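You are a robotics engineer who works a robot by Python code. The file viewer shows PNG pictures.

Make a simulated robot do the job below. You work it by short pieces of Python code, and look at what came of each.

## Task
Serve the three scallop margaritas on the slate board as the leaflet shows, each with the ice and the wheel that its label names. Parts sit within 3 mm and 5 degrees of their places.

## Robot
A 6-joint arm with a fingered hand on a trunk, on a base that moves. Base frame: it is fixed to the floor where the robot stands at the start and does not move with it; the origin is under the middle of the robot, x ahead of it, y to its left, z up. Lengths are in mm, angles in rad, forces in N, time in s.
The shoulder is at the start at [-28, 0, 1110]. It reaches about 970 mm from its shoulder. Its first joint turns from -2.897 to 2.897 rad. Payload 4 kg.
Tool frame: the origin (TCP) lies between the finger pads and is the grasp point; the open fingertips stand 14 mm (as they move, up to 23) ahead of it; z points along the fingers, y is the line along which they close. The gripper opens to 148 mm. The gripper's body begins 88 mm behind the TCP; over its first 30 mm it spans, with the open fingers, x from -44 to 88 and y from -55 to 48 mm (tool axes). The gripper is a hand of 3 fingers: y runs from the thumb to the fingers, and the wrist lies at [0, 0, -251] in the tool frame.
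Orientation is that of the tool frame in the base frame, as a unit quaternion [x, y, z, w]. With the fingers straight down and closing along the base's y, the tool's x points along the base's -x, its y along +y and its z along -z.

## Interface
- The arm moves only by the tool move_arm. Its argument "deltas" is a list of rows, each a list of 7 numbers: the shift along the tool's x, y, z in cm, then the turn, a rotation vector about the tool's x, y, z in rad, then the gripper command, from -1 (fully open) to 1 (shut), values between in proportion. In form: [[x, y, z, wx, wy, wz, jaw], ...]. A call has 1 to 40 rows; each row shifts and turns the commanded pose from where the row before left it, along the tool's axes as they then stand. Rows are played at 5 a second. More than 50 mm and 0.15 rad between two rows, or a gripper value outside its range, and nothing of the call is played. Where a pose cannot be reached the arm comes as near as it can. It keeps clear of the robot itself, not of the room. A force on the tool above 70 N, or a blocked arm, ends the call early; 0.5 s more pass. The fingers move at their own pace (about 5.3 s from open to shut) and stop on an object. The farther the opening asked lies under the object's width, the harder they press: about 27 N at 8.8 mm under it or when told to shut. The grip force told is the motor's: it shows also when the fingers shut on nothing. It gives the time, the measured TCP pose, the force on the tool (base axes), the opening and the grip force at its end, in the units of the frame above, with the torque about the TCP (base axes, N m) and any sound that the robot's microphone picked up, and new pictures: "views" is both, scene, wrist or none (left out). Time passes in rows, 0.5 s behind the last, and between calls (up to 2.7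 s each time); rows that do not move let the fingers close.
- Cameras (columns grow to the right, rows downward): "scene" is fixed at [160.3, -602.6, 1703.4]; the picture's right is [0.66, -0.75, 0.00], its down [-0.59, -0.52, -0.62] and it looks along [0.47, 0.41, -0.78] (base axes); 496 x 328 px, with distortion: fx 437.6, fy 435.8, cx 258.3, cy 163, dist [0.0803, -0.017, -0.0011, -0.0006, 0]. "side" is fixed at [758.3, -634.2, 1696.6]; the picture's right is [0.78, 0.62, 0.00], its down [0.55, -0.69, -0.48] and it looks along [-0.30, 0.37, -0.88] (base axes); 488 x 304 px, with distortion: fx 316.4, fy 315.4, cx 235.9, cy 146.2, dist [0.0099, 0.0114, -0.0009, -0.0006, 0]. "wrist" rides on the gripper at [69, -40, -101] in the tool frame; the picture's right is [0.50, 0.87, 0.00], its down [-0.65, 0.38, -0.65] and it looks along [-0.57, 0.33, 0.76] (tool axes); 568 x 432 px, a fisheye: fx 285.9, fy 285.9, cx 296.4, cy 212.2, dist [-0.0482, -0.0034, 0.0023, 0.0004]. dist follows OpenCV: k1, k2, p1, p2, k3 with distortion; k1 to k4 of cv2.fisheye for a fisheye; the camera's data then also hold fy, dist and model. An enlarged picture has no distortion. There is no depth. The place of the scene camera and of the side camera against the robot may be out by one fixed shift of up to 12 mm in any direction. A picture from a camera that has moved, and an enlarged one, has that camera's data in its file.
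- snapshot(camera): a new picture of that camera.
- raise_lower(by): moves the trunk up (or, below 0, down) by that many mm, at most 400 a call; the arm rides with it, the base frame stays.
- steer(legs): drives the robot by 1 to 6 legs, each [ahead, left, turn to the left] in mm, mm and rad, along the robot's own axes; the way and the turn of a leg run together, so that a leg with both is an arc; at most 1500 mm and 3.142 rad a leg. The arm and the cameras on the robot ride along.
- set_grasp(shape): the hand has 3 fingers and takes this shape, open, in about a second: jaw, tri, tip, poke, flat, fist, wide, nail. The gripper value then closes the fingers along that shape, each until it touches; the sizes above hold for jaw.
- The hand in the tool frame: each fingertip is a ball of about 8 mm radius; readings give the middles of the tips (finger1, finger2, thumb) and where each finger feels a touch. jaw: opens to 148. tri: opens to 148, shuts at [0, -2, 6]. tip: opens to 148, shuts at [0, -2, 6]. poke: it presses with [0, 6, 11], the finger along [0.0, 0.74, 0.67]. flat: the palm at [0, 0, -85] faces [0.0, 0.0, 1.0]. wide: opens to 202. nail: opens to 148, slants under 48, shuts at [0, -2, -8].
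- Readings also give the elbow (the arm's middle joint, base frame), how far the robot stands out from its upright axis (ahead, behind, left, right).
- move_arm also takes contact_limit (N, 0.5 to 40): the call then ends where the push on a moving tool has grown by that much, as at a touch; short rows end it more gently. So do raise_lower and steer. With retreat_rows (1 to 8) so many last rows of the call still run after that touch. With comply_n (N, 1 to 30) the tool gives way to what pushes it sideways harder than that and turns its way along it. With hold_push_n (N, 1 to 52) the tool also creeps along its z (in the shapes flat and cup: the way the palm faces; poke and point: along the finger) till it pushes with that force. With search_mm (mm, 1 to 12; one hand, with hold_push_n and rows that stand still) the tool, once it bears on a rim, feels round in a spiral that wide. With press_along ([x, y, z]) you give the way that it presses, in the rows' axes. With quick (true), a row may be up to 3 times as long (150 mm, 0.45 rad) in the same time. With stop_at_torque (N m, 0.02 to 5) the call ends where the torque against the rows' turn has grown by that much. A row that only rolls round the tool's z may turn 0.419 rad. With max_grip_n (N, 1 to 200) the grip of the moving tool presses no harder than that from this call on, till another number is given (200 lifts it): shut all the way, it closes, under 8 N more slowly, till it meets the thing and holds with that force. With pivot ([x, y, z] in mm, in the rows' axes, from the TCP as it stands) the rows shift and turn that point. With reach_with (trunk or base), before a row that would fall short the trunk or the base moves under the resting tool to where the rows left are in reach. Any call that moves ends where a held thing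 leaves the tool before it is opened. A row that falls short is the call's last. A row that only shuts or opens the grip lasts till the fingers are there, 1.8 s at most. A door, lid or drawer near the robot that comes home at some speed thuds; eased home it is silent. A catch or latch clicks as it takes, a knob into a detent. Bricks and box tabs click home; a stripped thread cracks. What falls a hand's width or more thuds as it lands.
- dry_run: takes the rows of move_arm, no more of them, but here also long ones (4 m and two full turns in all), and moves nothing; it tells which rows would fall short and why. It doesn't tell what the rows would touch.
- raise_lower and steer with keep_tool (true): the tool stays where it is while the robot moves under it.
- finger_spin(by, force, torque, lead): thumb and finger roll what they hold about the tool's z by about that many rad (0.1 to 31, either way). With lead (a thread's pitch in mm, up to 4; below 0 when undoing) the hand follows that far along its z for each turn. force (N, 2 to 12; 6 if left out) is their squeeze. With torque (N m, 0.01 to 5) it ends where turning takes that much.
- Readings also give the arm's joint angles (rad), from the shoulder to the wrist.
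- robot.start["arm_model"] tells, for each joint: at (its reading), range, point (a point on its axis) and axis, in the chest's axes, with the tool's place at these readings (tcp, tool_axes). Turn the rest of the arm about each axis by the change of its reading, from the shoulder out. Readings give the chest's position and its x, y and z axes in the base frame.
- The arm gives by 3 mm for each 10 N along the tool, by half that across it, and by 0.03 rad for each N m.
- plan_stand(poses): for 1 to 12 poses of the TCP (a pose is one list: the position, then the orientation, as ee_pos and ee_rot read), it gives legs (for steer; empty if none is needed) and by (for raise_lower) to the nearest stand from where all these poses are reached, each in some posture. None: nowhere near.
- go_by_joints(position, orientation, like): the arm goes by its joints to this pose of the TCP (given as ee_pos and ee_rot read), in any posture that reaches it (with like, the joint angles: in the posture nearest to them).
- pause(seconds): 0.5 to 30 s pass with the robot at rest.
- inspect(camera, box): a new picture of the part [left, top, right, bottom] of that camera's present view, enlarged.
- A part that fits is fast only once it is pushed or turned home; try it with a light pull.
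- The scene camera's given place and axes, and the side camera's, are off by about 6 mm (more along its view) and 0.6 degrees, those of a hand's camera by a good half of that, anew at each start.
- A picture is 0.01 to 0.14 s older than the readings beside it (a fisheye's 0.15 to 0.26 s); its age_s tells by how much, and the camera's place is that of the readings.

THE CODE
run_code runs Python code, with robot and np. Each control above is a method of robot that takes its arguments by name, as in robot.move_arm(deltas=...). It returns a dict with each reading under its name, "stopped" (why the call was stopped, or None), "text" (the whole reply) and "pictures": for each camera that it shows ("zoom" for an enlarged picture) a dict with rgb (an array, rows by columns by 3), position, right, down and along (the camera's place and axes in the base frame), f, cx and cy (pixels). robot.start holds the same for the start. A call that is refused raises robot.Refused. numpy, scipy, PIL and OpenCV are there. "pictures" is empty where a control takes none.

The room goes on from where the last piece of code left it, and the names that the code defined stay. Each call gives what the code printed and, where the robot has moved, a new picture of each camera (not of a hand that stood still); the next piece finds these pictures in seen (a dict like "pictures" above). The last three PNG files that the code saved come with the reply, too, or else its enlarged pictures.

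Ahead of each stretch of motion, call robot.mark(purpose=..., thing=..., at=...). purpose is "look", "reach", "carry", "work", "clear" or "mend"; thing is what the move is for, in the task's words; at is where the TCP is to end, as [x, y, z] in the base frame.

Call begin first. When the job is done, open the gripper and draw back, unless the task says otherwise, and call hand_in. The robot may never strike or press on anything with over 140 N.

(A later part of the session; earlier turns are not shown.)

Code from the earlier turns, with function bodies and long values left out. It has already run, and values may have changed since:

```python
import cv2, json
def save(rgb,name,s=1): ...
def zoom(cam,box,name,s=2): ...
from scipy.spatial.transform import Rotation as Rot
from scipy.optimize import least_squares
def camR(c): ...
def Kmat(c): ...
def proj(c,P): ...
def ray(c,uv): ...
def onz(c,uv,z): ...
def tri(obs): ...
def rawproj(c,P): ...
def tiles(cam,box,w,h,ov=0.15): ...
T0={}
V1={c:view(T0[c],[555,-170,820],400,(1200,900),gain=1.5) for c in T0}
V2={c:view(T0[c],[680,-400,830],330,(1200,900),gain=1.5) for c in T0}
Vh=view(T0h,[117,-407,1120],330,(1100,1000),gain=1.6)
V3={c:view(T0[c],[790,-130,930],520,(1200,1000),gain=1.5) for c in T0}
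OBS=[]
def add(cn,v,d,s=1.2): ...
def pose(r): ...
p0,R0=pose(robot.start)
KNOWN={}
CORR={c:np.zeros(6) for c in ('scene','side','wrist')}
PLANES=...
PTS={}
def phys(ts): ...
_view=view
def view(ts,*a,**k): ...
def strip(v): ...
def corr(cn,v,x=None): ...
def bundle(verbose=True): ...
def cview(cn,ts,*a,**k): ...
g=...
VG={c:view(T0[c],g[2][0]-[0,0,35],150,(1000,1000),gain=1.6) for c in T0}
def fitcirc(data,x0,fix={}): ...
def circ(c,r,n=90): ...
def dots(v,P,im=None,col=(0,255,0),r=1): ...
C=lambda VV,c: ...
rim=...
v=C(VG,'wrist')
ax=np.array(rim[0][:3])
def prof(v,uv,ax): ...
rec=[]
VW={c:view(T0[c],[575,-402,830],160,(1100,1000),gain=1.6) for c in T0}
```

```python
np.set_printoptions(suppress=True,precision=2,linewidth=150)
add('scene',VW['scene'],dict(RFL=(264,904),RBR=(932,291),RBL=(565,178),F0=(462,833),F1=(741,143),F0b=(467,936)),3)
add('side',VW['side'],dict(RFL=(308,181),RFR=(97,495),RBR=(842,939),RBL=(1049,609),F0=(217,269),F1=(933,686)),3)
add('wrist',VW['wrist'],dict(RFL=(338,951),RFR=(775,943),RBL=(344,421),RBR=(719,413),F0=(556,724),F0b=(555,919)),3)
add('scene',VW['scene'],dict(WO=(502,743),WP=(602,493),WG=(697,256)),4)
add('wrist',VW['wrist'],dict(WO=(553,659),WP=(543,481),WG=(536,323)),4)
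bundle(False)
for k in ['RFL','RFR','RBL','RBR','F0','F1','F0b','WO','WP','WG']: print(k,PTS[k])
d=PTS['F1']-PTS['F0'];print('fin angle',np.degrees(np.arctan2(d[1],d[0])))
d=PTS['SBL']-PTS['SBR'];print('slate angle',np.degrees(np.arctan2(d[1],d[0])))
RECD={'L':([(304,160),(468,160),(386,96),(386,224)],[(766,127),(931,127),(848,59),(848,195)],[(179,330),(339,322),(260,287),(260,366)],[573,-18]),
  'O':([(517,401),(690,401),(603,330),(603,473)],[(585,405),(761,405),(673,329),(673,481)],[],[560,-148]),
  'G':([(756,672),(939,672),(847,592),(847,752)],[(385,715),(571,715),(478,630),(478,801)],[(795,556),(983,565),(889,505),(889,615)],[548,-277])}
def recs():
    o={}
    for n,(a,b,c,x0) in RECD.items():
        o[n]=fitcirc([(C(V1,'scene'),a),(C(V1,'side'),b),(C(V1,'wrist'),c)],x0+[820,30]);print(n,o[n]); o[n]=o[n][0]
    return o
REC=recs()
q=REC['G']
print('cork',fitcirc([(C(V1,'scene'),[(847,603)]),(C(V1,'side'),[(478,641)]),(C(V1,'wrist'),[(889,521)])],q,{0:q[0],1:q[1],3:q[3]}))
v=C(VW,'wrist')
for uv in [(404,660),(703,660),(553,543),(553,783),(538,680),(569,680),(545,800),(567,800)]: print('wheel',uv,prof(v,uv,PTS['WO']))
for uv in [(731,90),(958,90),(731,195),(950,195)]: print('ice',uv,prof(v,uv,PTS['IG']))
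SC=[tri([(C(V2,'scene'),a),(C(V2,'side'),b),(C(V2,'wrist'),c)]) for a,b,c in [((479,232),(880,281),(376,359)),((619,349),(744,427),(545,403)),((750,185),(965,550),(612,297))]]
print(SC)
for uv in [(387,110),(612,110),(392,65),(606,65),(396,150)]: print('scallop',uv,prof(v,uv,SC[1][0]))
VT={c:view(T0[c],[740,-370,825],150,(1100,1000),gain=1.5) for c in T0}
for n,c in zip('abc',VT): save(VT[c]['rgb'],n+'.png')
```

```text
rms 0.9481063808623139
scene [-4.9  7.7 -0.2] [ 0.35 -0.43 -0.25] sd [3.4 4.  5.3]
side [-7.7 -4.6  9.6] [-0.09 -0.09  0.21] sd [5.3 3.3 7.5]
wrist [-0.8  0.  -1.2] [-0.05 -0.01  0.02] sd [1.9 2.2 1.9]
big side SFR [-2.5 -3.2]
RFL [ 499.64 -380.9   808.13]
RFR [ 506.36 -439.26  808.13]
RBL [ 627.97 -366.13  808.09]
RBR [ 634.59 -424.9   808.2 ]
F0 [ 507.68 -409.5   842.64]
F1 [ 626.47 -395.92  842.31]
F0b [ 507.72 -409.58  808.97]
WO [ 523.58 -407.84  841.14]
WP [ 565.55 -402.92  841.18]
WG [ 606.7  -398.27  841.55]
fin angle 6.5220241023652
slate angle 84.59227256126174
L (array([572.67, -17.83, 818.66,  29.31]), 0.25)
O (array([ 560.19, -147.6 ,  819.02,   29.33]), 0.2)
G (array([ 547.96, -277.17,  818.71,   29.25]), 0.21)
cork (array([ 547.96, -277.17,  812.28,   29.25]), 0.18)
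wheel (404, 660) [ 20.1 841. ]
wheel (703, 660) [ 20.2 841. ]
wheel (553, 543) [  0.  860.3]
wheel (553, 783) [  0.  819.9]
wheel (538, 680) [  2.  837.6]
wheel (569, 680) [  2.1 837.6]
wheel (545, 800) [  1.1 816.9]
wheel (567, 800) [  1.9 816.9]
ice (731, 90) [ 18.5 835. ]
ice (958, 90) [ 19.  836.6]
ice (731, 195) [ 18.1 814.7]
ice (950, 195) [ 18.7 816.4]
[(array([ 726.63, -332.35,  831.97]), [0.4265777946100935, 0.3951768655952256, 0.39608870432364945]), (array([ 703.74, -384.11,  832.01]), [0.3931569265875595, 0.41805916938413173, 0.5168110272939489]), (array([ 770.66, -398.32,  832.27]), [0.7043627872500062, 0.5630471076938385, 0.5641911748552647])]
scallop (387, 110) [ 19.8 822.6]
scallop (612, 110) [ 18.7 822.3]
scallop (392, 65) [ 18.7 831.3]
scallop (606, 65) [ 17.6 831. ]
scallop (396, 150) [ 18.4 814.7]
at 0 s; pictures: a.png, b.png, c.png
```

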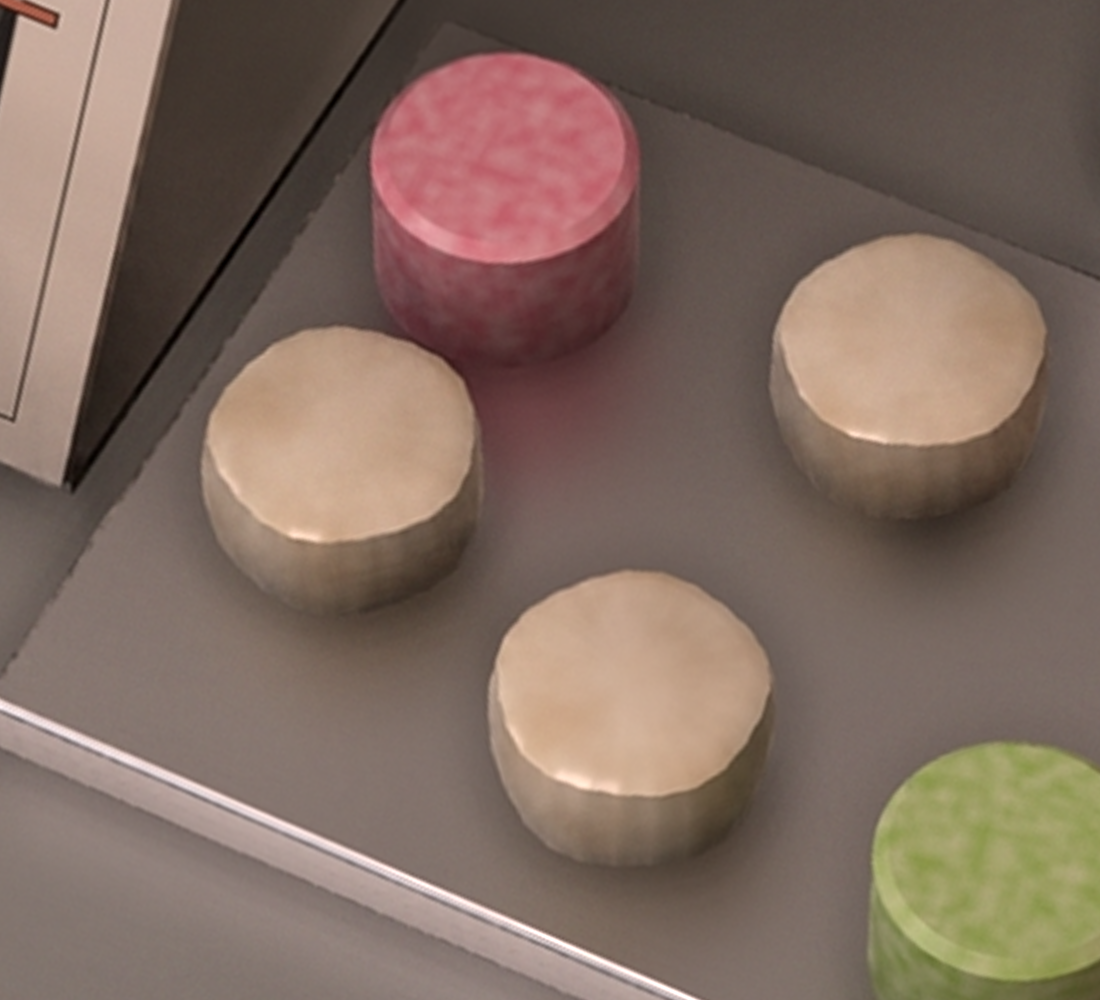

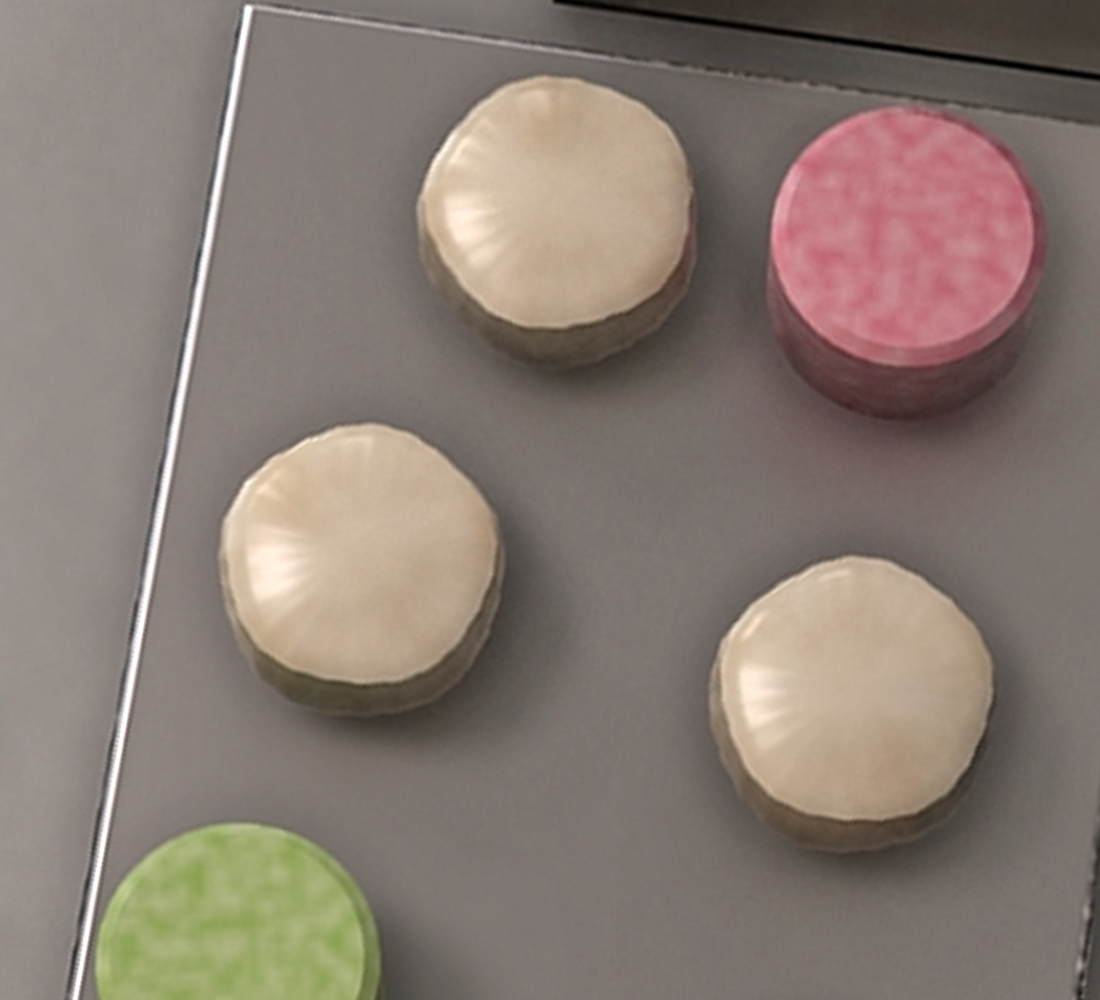

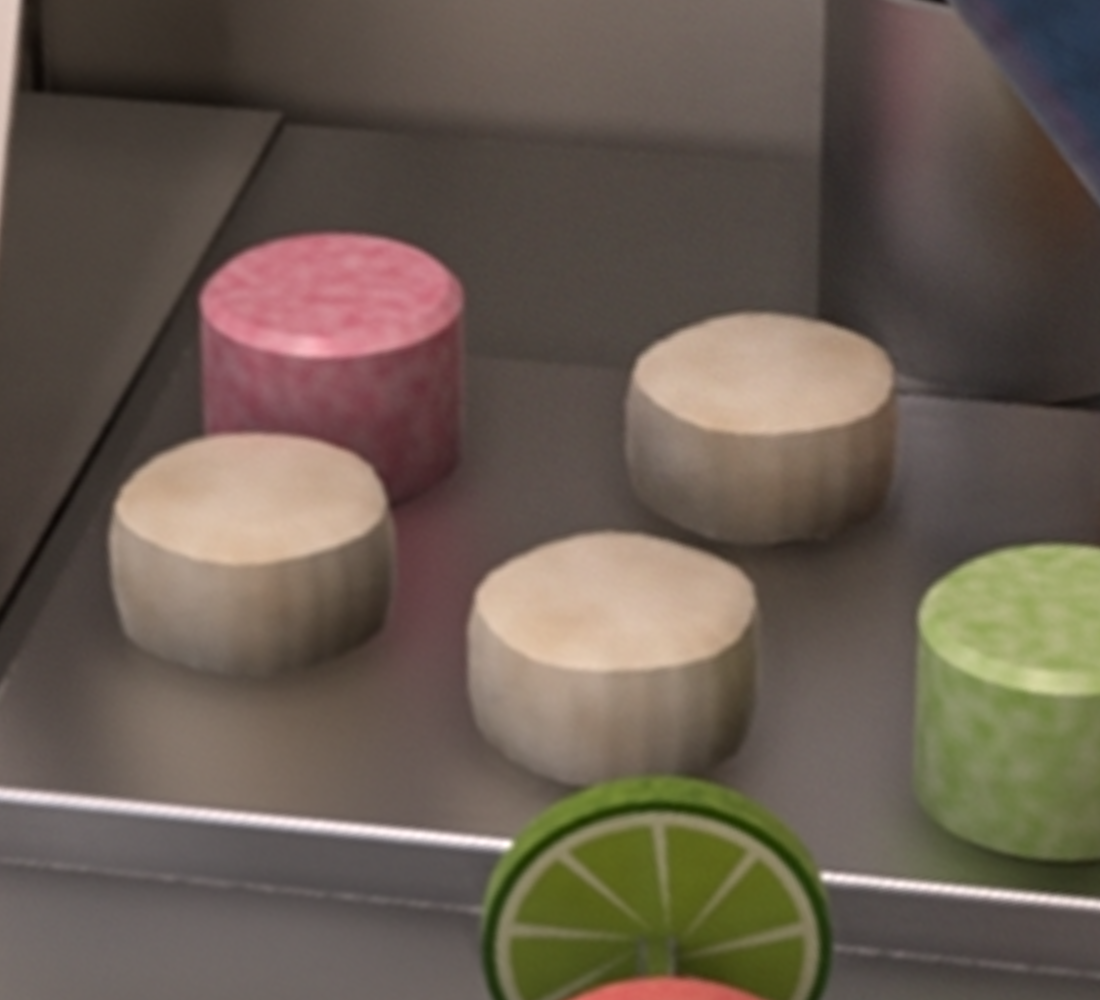

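```python
zs=zoom('scene',[0,0,496,328],'a.png',2.4); zd=zoom('side',[0,0,488,304],'b.png',2.4)
print(zs['f'],zs['rgb'].shape,zd['f'],zd['rgb'].shape)
def Rdown(az,tilt=0,tdir=0):
    # tool y at azimuth az (deg), z down; the wrist leans by tilt (deg) toward azimuth tdir
    a=np.radians(az); y=np.array([np.cos(a),np.sin(a),0]); z=np.array([0,0,-1.]); R=np.c_[np.cross(y,z),y,z]
    t=np.radians(tdir); ax=np.cross([0,0,1.],[np.cos(t),np.sin(t),0])
    return Rot.from_rotvec(ax*np.radians(tilt)).as_matrix()@R
def Q(R): return [float(x) for x in Rot.from_matrix(R).as_quat()]
poses=[[686,58,880]+Q(Rdown(0)),[573,-18,890]+Q(Rdown(0)),[548,-277,890]+Q(Rdown(0)),[773,-337,840]+Q(Rdown(85,9,-95)),[767,-465,840]+Q(Rdown(60)),[767,-465,960]+Q(Rdown(60)),[526,-408,858]+Q(Rdown(6)),[770,-398,828]+Q(Rdown(60))]
r=robot.plan_stand(poses=poses);print(r['text'])
```

```text
435.5 (324, 496, 3) 319.4 (308, 488, 3)
legs: [[300.0, -225.0, 0.0]]
by: 0.0
at 0 s; pictures: scene, wrist, side, a.png, b.png
```

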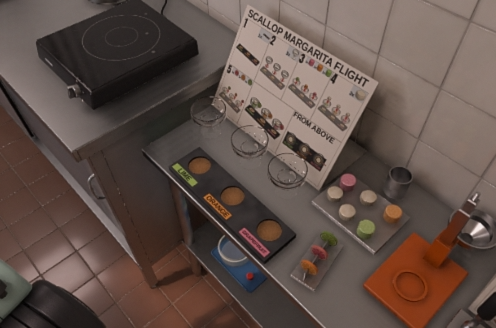

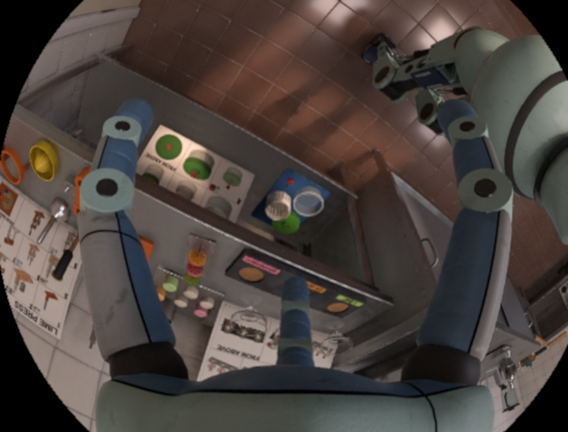

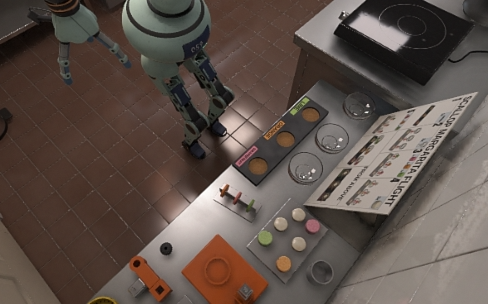

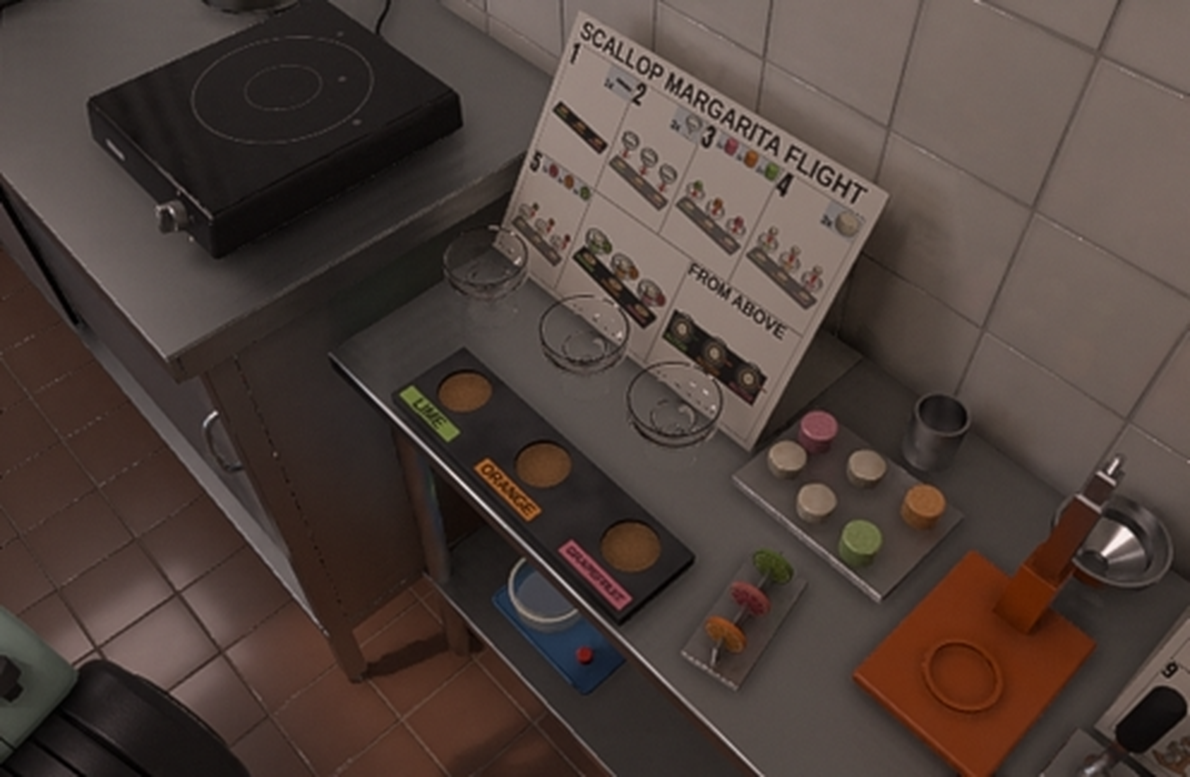

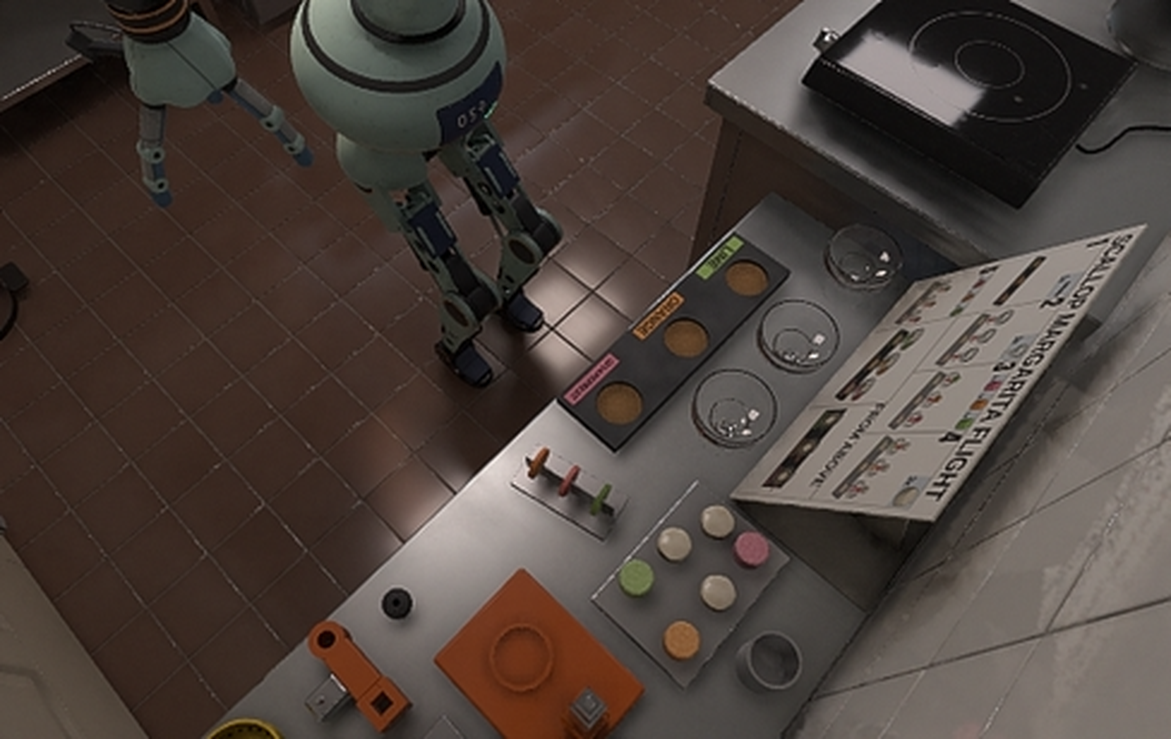

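```python
cs,cd=corr('scene',zs),corr('side',zd)
def t2(a,b): return tri([(cs,np.array(a)/2.4),(cd,np.array(b)/2.4)])
print('nbr corner',t2((168,361),(708,83)))
print('counter corner',t2((331,355),(773,193)), 'edge',onz(cs,np.array((760,773))/2.4,803),onz(cd,np.array((212,735))/2.4,803))
print('nbr edge', onz(cs,np.array((530,150))/2.4,t2((168,361),(708,83))[0][2]))
print('cooker',t2((458,95),(1017,200)),t2((213,222),(804,76)))
print('press top',t2((1115,465),(590,708)),'press corner',t2((975,551),(643,688)))
print('cup top',t2((942,413),(773,661)))
print('leaflet',t2((581,12),(1141,226)),t2((888,194),(930,518)),t2((752,449),(731,495)))
print('wall',onz(cs,np.array((1030,470))/2.4,803),onz(cd,np.array((830,665))/2.4,803))
print('toes',onz(cd,np.array((490,385))/2.4,10),onz(cd,np.array((541,328))/2.4,10))
AM=robot.start['arm_model']
def fk(q,allp=False):
    T=np.eye(4);pts=[]
    for i in range(7):
        a=np.array(AM['axis'][i]);p=np.array(AM['point'][i]);pts.append(T[:3,:3]@p+T[:3,3])
        if np.linalg.norm(a)<.5: continue
        R=Rot.from_rotvec(a/np.linalg.norm(a)*(q[i]-AM['at'][i])).as_matrix()
        M=np.eye(4);M[:3,:3]=R;M[:3,3]=p-R@p;T=T@M
    P=T[:3,:3]@np.array(AM['tcp'])+T[:3,3];R=T[:3,:3]@np.array(AM['tool_axes']).T
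    return (P,R,pts) if allp else (P,R)
lo=np.array([r[0] for r in AM['range']]);hi=np.array([r[1] for r in AM['range']]);hi[2]=1e-6;lo[2]=-1e-6
def ik(P,R,cp,cR,q0):
    Pc=cR.T@(np.array(P)-cp);Rc=cR.T@R
    def res(q):
        p,r=fk(q);return np.r_[p-Pc,200*Rot.from_matrix(r.T@Rc).as_rotvec()]
    s=least_squares(res,np.clip(q0,lo+1e-7,hi-1e-7),bounds=(lo,hi));return s.x,np.linalg.norm(s.fun)
cp0=np.array(robot.start['chest position']);cR0=np.array(robot.start['chest axes']).T
for sh in ([170,-210,0],[200,-225,0]):
    print(sh)
    for p in poses:
        q,e=ik(p[:3],Rot.from_quat(p[3:]).as_matrix(),cp0+sh,cR0,[0,0.9,0,1,0,1.1,-0.7]);print(p[:3],q,round(e,1))
```

```text
nbr corner (array([362.74, 182.23, 895.35]), [0.2623786217724643, 0.2623786217726214])
counter corner (array([518.17, 149.99, 795.52]), [1.0668311403264048, 1.0668311403263429]) edge [ 462.07 -497.76  803.  ] [ 437.9  -838.59  803.  ]
nbr edge [844.31 144.09 895.35]
cooker (array([798.61, 202.06, 957.55]), [12.46487313275104, 12.464873132750974]) (array([482.59, 233.22, 954.89]), [13.29067253696441, 13.290672536964264])
press top (array([ 735.08, -589.41, 1053.83]), [1.4645547477827086, 1.4645547477829228]) press corner (array([ 762.48, -526.59,  820.65]), [0.2862574047094384, 0.286257404709483])
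cup top (array([ 849.76, -428.48,  864.96]), [1.7090311845681752, 1.7090311845681028])
leaflet (array([ 902.56,  108.86, 1066.28]), [0.6447476118706925, 0.6447476118706967]) (array([ 868.82, -303.11, 1066.74]), [0.3080813044446891, 0.3080813044449135]) (array([ 721.58, -291.58,  812.91]), [1.6896190093787986, 1.6896190093786991])
wall [ 897.52 -519.6   803.  ] [ 907.62 -380.43  803.  ]
toes [  87.63 -105.45   10.  ] [83.46 96.29 10.  ]
[170, -210, 0]
[686, 58, 880] [-0.47  0.76  0.    1.36 -0.08  0.9   0.51] 0.0
[573, -18, 890] [-0.43  0.46  0.    1.93 -0.1   0.62  0.51] 0.0
[548, -277, 890] [ 0.16  0.34  0.    2.14  0.05  0.51 -0.2 ] 0.0
[773, -337, 840] [ 0.26  0.93  0.    1.13  0.23  0.99 -1.87] 0.0
[767, -465, 840] [ 0.39  1.01  0.    0.95  0.06  1.05 -1.46] 0.0
[767, -465, 960] [ 0.4   0.86  0.    0.89  0.06  1.25 -1.46] 0.1
[526, -408, 858] [ 0.48  0.46  0.    2.08  0.15  0.48 -0.71] 0.0
[770, -398, 828] [ 0.29  0.96  0.    1.08  0.05  0.96 -1.36] 0.0
[200, -225, 0]
[686, 58, 880] [-0.51  0.71  0.    1.46 -0.1   0.85  0.57] 0.0
[573, -18, 890] [-0.49  0.43  0.    2.   -0.12  0.59  0.59] 0.0
[548, -277, 890] [ 0.14  0.29  0.    2.25  0.04  0.46 -0.18] 0.0
[773, -337, 840] [ 0.25  0.84  0.    1.31  0.25  0.89 -1.89] 0.0
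[767, -465, 840] [ 0.38  0.9   0.    1.17  0.07  0.93 -1.47] 0.0
[767, -465, 960] [ 0.39  0.74  0.    1.13  0.06  1.14 -1.46] 0.0
[526, -408, 858] [ 0.48  0.41  0.    2.19  0.17  0.41 -0.73] 0.0
[770, -398, 828] [ 0.28  0.87  0.    1.28  0.05  0.85 -1.36] 0.0
at 0 s; pictures: none, as the robot has not moved
```

```python
robot.mark(purpose="reach",thing="glass for the lime margarita",at=[686,58,882])
r=robot.steer(legs=[[180,-210,0]]);print(r['text']);last=r
```

```text
t: 2.8
ee_pos: [299.5, -617.5, 1094.5]
ee_rot: [0.0, 1.0, 0.001, 0.001]
contact_force: [0.1, 0.2, 0.6]
moment: [-0.02, 0.03, 0.03]
finger_gap: 148.3
gripper_force: 0.1
shape: jaw
fingertips: [[71.0, 40.4, 5.7], [-71.3, 40.6, 6.4], [0.1, -81.4, 6.2]]
joint angles: [1.306, 0.148, 0.0, 1.855, 0.159, 1.105, -2.946]
elbow: [230.1, -300.1, 1467.9]
trunk travel left (down, up): [-261.0, 56.0]
robot x, y, heading: [177.5, -213.2, -0.006]
stands out: [260.0, 287.0, 359.0, 499.0]
chest position: [123.2, -210.5, 1115.2]
chest axes: [[0.9893, 0.0001, -0.1457], [-0.0001, 1.0, 0.0004], [0.1457, -0.0003, 0.9893]]
at 3 s; pictures: scene, wrist, side
```

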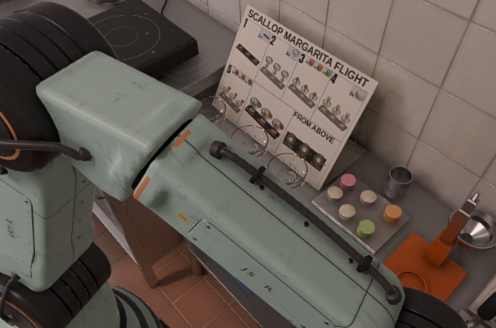

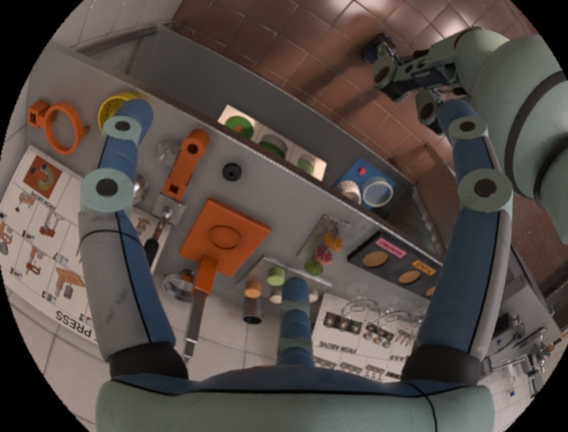

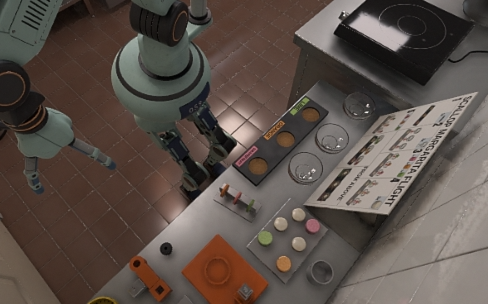

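```python
def grab(cn,P,mm,w=None):
    # enlarged tiles that cover a ball of mm across round P
    raw=robot.snapshot(camera=cn)['pictures'][cn]
    P=np.array(P,float); pts=P+np.array([[i,j,k] for i in(-1,0,1) for j in(-1,0,1) for k in(-1,0,1) if (i,j,k)!=(0,0,0)],float)/np.linalg.norm([[i,j,k] for i in(-1,0,1) for j in(-1,0,1) for k in(-1,0,1) if (i,j,k)!=(0,0,0)],axis=1)[:,None]*mm/2
    uv=rawproj(corr(cn,raw),pts);H,W=raw['rgb'].shape[:2]
    tw,th={'scene':(82,54),'side':(81,51),'wrist':(w or 110,w or 110)}[cn]
    b=np.r_[uv.min(0)-2,uv.max(0)+2]
    for i,(s,L) in enumerate(((tw,W),(th,H))):
        b[i]=max(b[i],0);b[i+2]=min(b[i+2],L)
        if b[i+2]-b[i]<s:
            m=np.clip((b[i]+b[i+2])/2,s/2,L-s/2);b[i],b[i+2]=m-s/2,m+s/2
    return tiles(cn,b,tw,th)
def samp(v,P,blur=0):
    uv=proj(v,P.reshape(-1,3)).astype(np.float32);im=v['rgb'].astype(np.float32)
    if blur: im=cv2.GaussianBlur(im,(0,0),blur)
    return cv2.remap(im,uv[:,0].reshape(P.shape[:2]),uv[:,1].reshape(P.shape[:2]),cv2.INTER_LINEAR)
def label_obs(cn,ts,L,rng=2.2,shift=(0,0,0),commit=True):
    ks=[L+k for k in('FL','BL','BR','FR')];Pc=np.array([PTS[k] for k in ks])+shift
    v=view(ts,Pc.mean(0),130,(700,700));vc=corr(cn,v)
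    for it,rg in enumerate((rng,1.5)):
        lines=[]
        for i in range(4):
            a,b=Pc[i],Pc[(i+1)%4];d=(b-a)/np.linalg.norm(b-a);n=np.array([d[1],-d[0],0])
            if n@(a-Pc.mean(0))<0:n=-n
            tt=np.linspace(.12,.88,25);ss=np.arange(-rg,rg+.01,.05)
            G=a+tt[:,None,None]*(b-a)+ss[None,:,None]*n
            I=samp(vc,G,1.0);I=I.sum(2);g=-np.gradient(I,axis=1)
            ok=g.max(1)>3
            w=np.clip(g-0.5*g.max(1,keepdims=True),0,None);off=(w*ss).sum(1)/np.maximum(w.sum(1),1e-9)
            if ok.sum()<20: lines.append(None);continue
            pf=np.polyfit(tt[ok],off[ok],1);rs=np.std(off[ok]-np.polyval(pf,tt[ok]))
            lines.append(None if rs>0.15 else (a+n*pf[1],b+n*(pf[0]+pf[1])))
        out={}
        for i in range(4):
            l1,l2=lines[i-1],lines[i]
            if l1 is None or l2 is None: continue
            s=np.linalg.solve(np.c_[(l1[1]-l1[0])[:2],-(l2[1]-l2[0])[:2]],(l2[0]-l1[0])[:2]);P=l1[0]+s[0]*(l1[1]-l1[0])
            out[ks[i]]=proj(vc,P)[0];Pc[i]=P
    if commit: add(cn,v,out,1.0)
    return {k:np.round(Pc[ks.index(k)]-PTS[k],2)[:2].tolist() for k in out}
old=[o for o in OBS if o[2][0] in 'LOG' and len(o[2])==3]
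OBS[:]=[o for o in OBS if not(o[2][0] in 'LOG' and len(o[2])==3) and not (o[0]=='side' and o[2]=='SFR')]
for cn in T0:
    for L in 'LOG': print(cn,label_obs(cn,T0[cn],L))
T1=tiles('wrist',[230,205,450,380],90,90)
V4=view(T1,[620,-330,830],420,(1200,900),gain=1.5)
save(dots(corr('wrist',V4),np.array(list(PTS.values())),r=2),'a.png')
p1,R1=pose(last)
Th1=grab('side',p1+[0,0,50],300);Vh1=view(Th1,p1+[0,0,50],300,(1100,1000),gain=1.6)
save(dots(corr('side',Vh1),p1+np.array(last['fingertips'])@R1.T,r=2),'b.png')
```

```text
scene {'LFL': [0.38, 0.59], 'LBL': [-0.3, 0.33], 'LBR': [0.05, 0.35], 'LFR': [-0.13, 0.51]}
scene {'OFL': [0.01, 0.2], 'OBL': [-0.22, 0.38], 'OBR': [0.03, 0.11], 'OFR': [-0.05, 0.57]}
scene {'GFL': [0.01, 0.22], 'GBL': [-0.04, 0.25], 'GBR': [0.1, 0.22], 'GFR': [0.04, 0.29]}
side {'LFL': [0.28, -0.01], 'LBL': [-0.43, -0.21], 'LBR': [-0.17, -0.02], 'LFR': [-0.34, 0.15]}
side {'OFL': [-0.24, -0.18], 'OBL': [-0.46, 0.06], 'OBR': [-0.36, -0.01], 'OFR': [-0.4, 0.47]}
side {'GFL': [-0.37, 0.16], 'GBL': [-0.51, 0.17], 'GBR': [-0.44, 0.08], 'GFR': [-0.49, 0.19]}
wrist {'LFL': [0.46, 0.78], 'LBL': [-0.02, 0.56], 'LBR': [0.27, 0.32], 'LFR': [-0.1, 0.52]}
wrist {}
wrist {'GFL': [-0.11, 0.07], 'GBL': [-0.02, 0.22], 'GBR': [0.28, 0.18], 'GFR': [0.07, 0.21]}
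at 3 s; pictures: a.png, b.png
```

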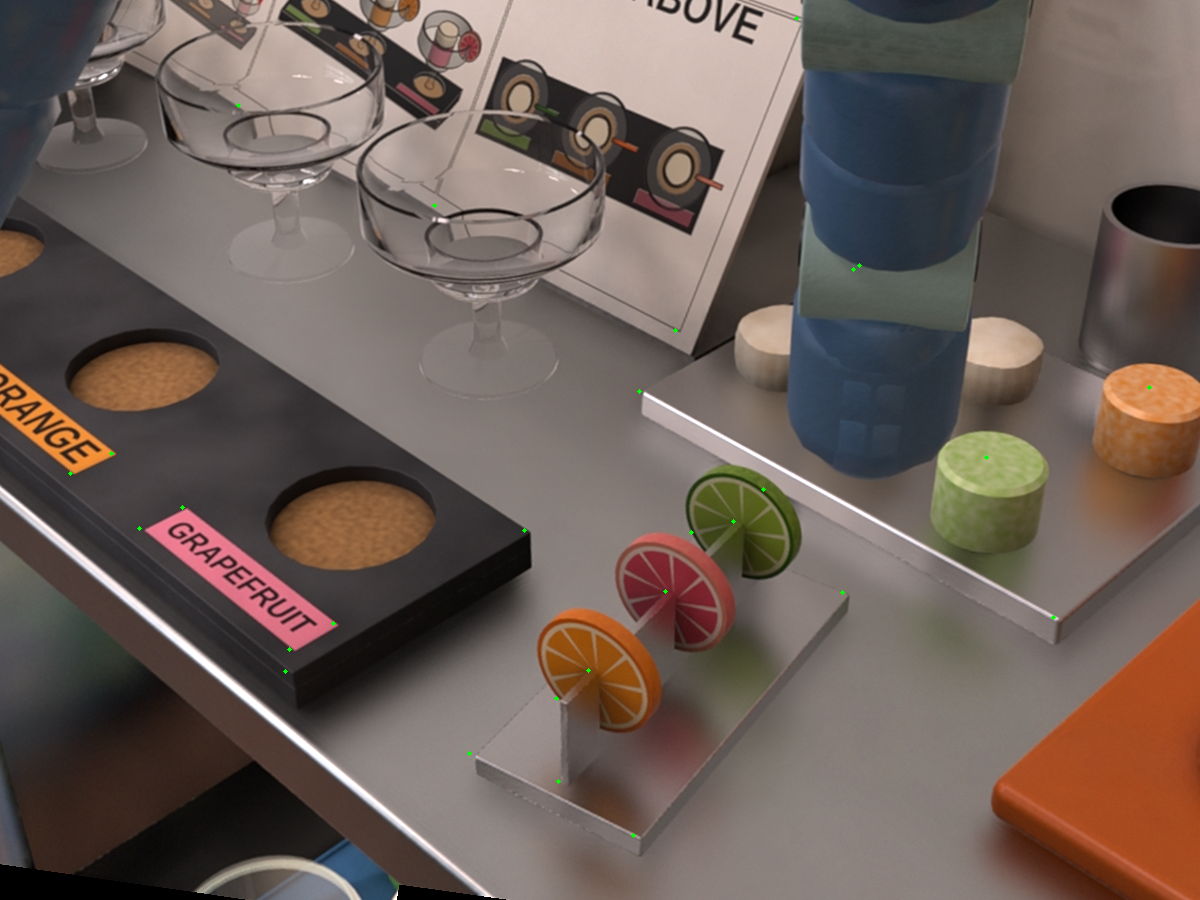

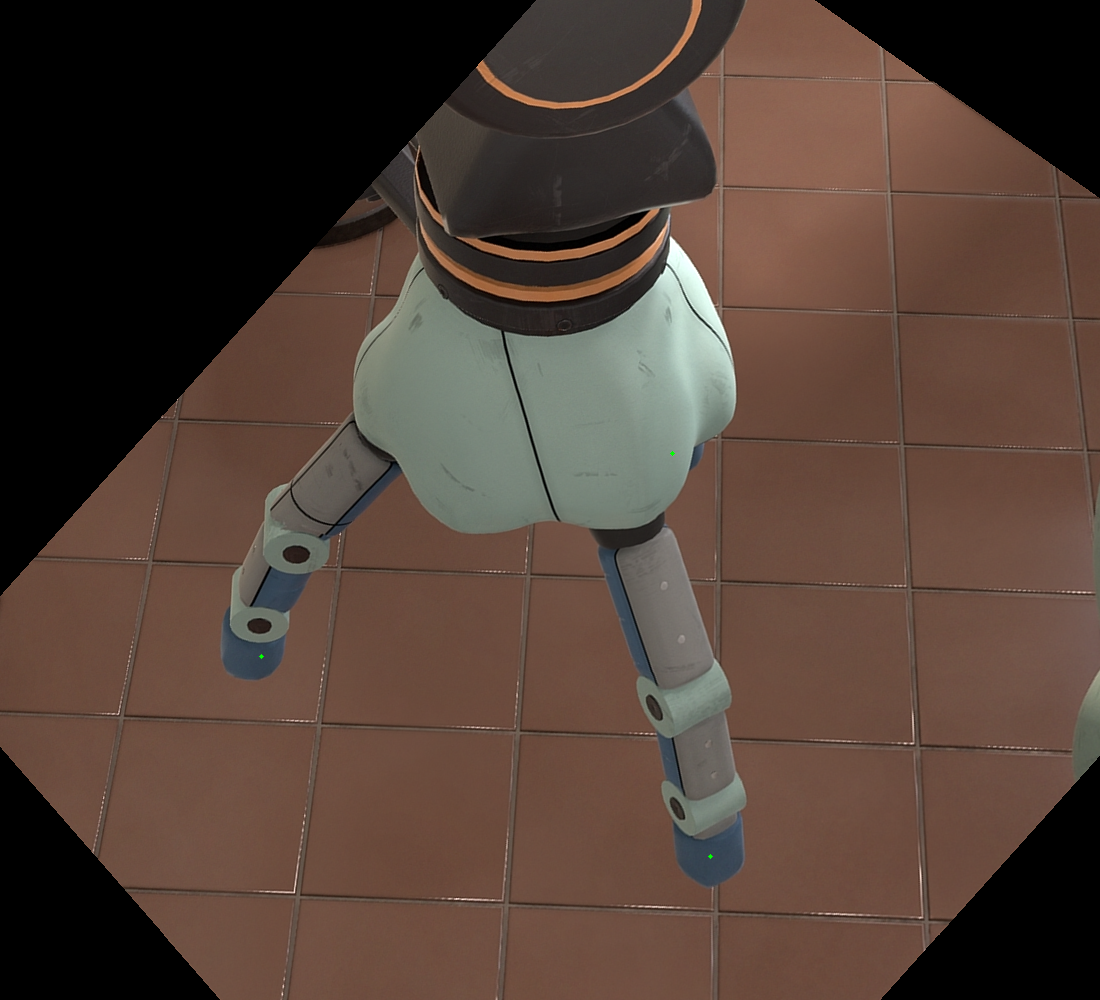

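```python
add('wrist',V4,dict(OBR=(116,455),OFR=(77,473),GFL=(144,529),GBL=(186,508),GBR=(339,624),FR_=(0,0),GFR=(295,650),SBR=(529,532),SFR=(292,673),PBR=(679,331),TFL=(642,392),TFR=(1057,619),RFL=(475,757),RFR=(640,837),RBR=(848,594),F0=(562,701),IG=(991,457),IO=(1153,388)),1.5)
OBS[:]=[o for o in OBS if o[2]!='FR_']
for n,tp in zip(['f1','f2','th'],last['fingertips']): KNOWN['s1'+n]=p1+R1@np.array(tp)
add('side',Vh1,dict(s1f2=(710,855),s1th=(252,650)),4)
bundle(False)
from scipy.spatial.transform import Slerp
def gcmd(gap): return float(np.clip(1-gap/74.15,-1,1))
CMD=dict(g=-1.0)
def plan(wps,p=None,R=None,g=None,acc=420.,wmax=0.62):
    # wps: dicts p,R,g(command),v(speed on the way to it),b(blend radius); returns poses at 5 Hz
    if p is None: p,R=pose(last)
    g=CMD['g'] if g is None else g
    W=[dict(p=np.array(p,float),R=R,g=g,v=0,b=0)]
    for w in wps: W.append(dict(p=np.array(w.get('p',W[-1]['p']),float),R=w.get('R',W[-1]['R']),g=w.get('g',W[-1]['g']),v=w.get('v',200),b=w.get('b',30)))
    n=len(W);P=np.array([w['p'] for w in W]);L=np.maximum(np.linalg.norm(np.diff(P,axis=0),axis=1),1e-3)
    E=np.eye(n);seq=[E[0]]
    def lin(a,b): seq.extend(a+(b-a)*t for t in np.linspace(0,1,120)[1:])
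    for i in range(1,n):
        if i==n-1 or W[i]['b']<=0: lin(seq[-1],E[i]);continue
        fa=min(W[i]['b']/L[i-1],.5 if i>1 else .9);fb=min(W[i]['b']/L[i],.5 if i<n-2 else .9)
        a=E[i]+(E[i-1]-E[i])*fa;b=E[i]+(E[i+1]-E[i])*fb
        lin(seq[-1],a);seq.extend((1-t)**2*a+2*t*(1-t)*E[i]+t*t*b for t in np.linspace(0,1,80)[1:])
    S=np.array(seq);X=S@P;u=np.clip(S@np.arange(n),0,n-1);G=S@np.array([w['g'] for w in W])
    sl=Slerp(np.arange(n),Rot.from_matrix([w['R'] for w in W]));Rs=sl(u)
    dx=np.linalg.norm(np.diff(X,axis=0),axis=1);dr=(Rs[:-1].inv()*Rs[1:]).magnitude()
    ds=np.maximum(np.hypot(dx,dr*60),1e-6)
    vl=np.array([W[int(min(n-1,np.floor(x)+1))]['v'] for x in (u[1:]+u[:-1])/2],float)
    vl=np.minimum(vl,wmax*ds/np.maximum(dr,1e-12))
    v=np.minimum(np.r_[0,vl],np.r_[vl,0])
    for i in range(len(ds)): v[i+1]=min(v[i+1],np.sqrt(v[i]**2+2*acc*ds[i]))
    for i in range(len(ds))[::-1]: v[i]=min(v[i],np.sqrt(v[i+1]**2+2*acc*.7*ds[i]))
    t=np.r_[0,np.cumsum(ds/np.maximum((v[1:]+v[:-1])/2,1e-3))]
    N=max(1,int(np.ceil(t[-1]/0.2)));ts=np.linspace(0,t[-1],N+1)
    Xs=np.c_[[np.interp(ts,t,X[:,k]) for k in range(3)]].T
    return Xs,sl(np.interp(ts,t,u)).as_matrix(),np.interp(ts,t,G)
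def torows(pl):
    X,Rs,G=pl
    return [[float(a) for a in np.r_[Rs[i].T@(X[i+1]-X[i])/10,Rot.from_matrix(Rs[i].T@Rs[i+1]).as_rotvec(),np.clip(G[i+1],-1,1)]] for i in range(len(X)-1)]
def brief(r):
    p,R=pose(r)
    print('t',r['t'],'pos',p,'az',round(np.degrees(np.arctan2(R[1,1],R[0,1])),2),'z',np.round(R[:,2],4).tolist(),'F',r['contact_force'],'M',r['moment'],'gap',r['finger_gap'],'grip',r['gripper_force'],'stopped',r['stopped'])
    print('   tips',r['fingertips'],'q',r['joint angles'],'chest',r['chest position'])
    ex={k:v for k,v in r.items() if k not in robot.start}
    if ex: print('   ',ex)
def go(wps,hold=0,frm=None,**kw):
    global last
    pl=plan(wps,*(frm or ()));rows=torows(pl);rows+=[[0]*6+[rows[-1][6]]]*hold
    assert len(rows)<=40,len(rows)
    last=robot.move_arm(deltas=rows,**kw);CMD.update(g=rows[-1][6],p=pl[0][-1],R=pl[1][-1])
    brief(last);p,R=pose(last);print('   rows',len(rows),'err',p-CMD['p'],np.degrees(Rot.from_matrix(R@CMD['R'].T).as_rotvec()))
    return last
GL=[tri([(corr('scene',V3['scene']),a),(corr('side',V3['side']),b)])[0] for a,b in [((162,517),(388,230)),((413,680),(377,491)),((645,837),(358,752))]]
print(GL)
wp=[dict(p=[520,-300,1040],R=Rdown(40),g=gcmd(130),v=230,b=150),dict(p=[GL[0][0]-12,GL[0][1]-20,975],R=Rdown(0),g=gcmd(118),v=230,b=50),dict(p=[GL[0][0],GL[0][1],930],v=120)]
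rows=torows(plan(wp));print(len(rows));d=robot.dry_run(deltas=rows);print(d['text'])
```

```text
rms 1.0890641779634167
scene [-4.9  8.8 -2.3] [ 0.44 -0.57 -0.19] sd [2.4 2.9 1.4]
side [-10.1  -3.2   8.4] [0.05 0.16 0.12] sd [3.2 1.9 2.5]
wrist [ 1.4 -0.2 -2.2] [0.07 0.13 0.1 ] sd [1.5 2.1 1.1]
[array([687.01,  64.13, 884.81]), array([680.27, -92.1 , 884.59]), array([ 671.25, -223.69,  885.16])]
23
every row is in reach
fingertips at the last pose, as now bent (base frame): [[727.0, 135.0, 922.0], [727.0, -7.0, 923.0], [604.0, 64.0, 923.0]]
at 3 s; pictures: scene, wrist, side
```

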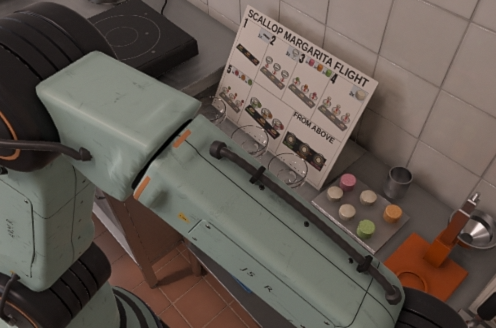

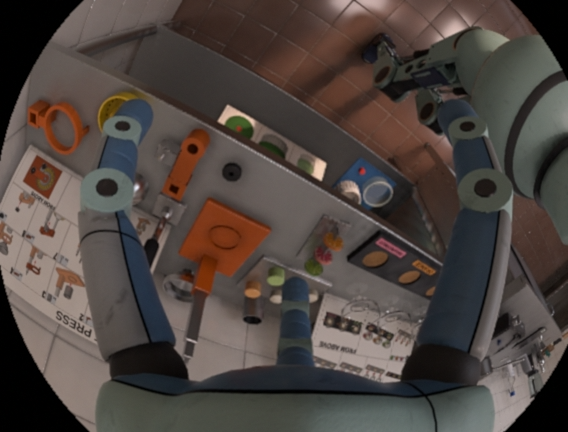

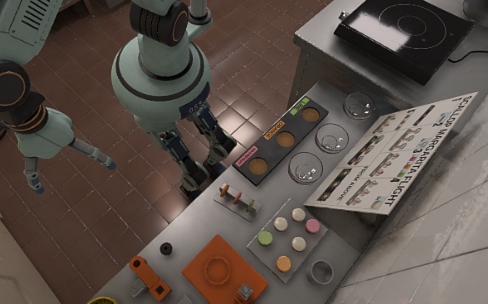

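```python
robot.mark(purpose="reach",thing="glass for the lime margarita",at=[687,64,880])
go(wp,hold=1)
T2=tiles('wrist',[100,40,500,400],130,130)
pA,RA=pose(last);rA=last
V5=view(T2,[590,-120,820],420,(1200,1000),gain=1.5)
save(dots(corr('wrist',V5),np.array(list(PTS.values())),r=2),'a.png')
V6=view(T2,GL[0]-[0,0,25],190,(1100,1100),gain=1.5)
save(dots(corr('wrist',V6),circ(GL[0]+[0,0,2],47)),'b.png')
Th2=grab('side',pA+[0,0,10],260);Vh2=view(Th2,pA+[0,0,10],240,(1100,1000),gain=1.6)
save(dots(corr('side',Vh2),pA+np.array(last['fingertips'])@RA.T,r=2),'c.png')
```

```text
t 7.8 pos [686.   64.  929.1] az -0.0 z [-0.0042, -0.0042, -1.0] F [0.3, 0.4, 0.5] M [0.02, 0.01, 0.03] gap 120.2 grip 0.1 stopped None
   tips [[57.9, 32.5, 6.9], [-58.8, 34.6, 5.7], [-0.5, -67.9, 6.5]] q [-0.487, 0.667, 0.0, 1.379, -0.086, 0.97, 0.531] chest [123.0, -210.3, 1115.2]
    {"joints allow a turn about the tool's z of": [2.443, -3.491]}
   rows 24 err [-1.01 -0.13 -0.9 ] [-0.24  0.24  0.  ]
at 8 s; pictures: scene, wrist, side, a.png, b.png, c.png
```

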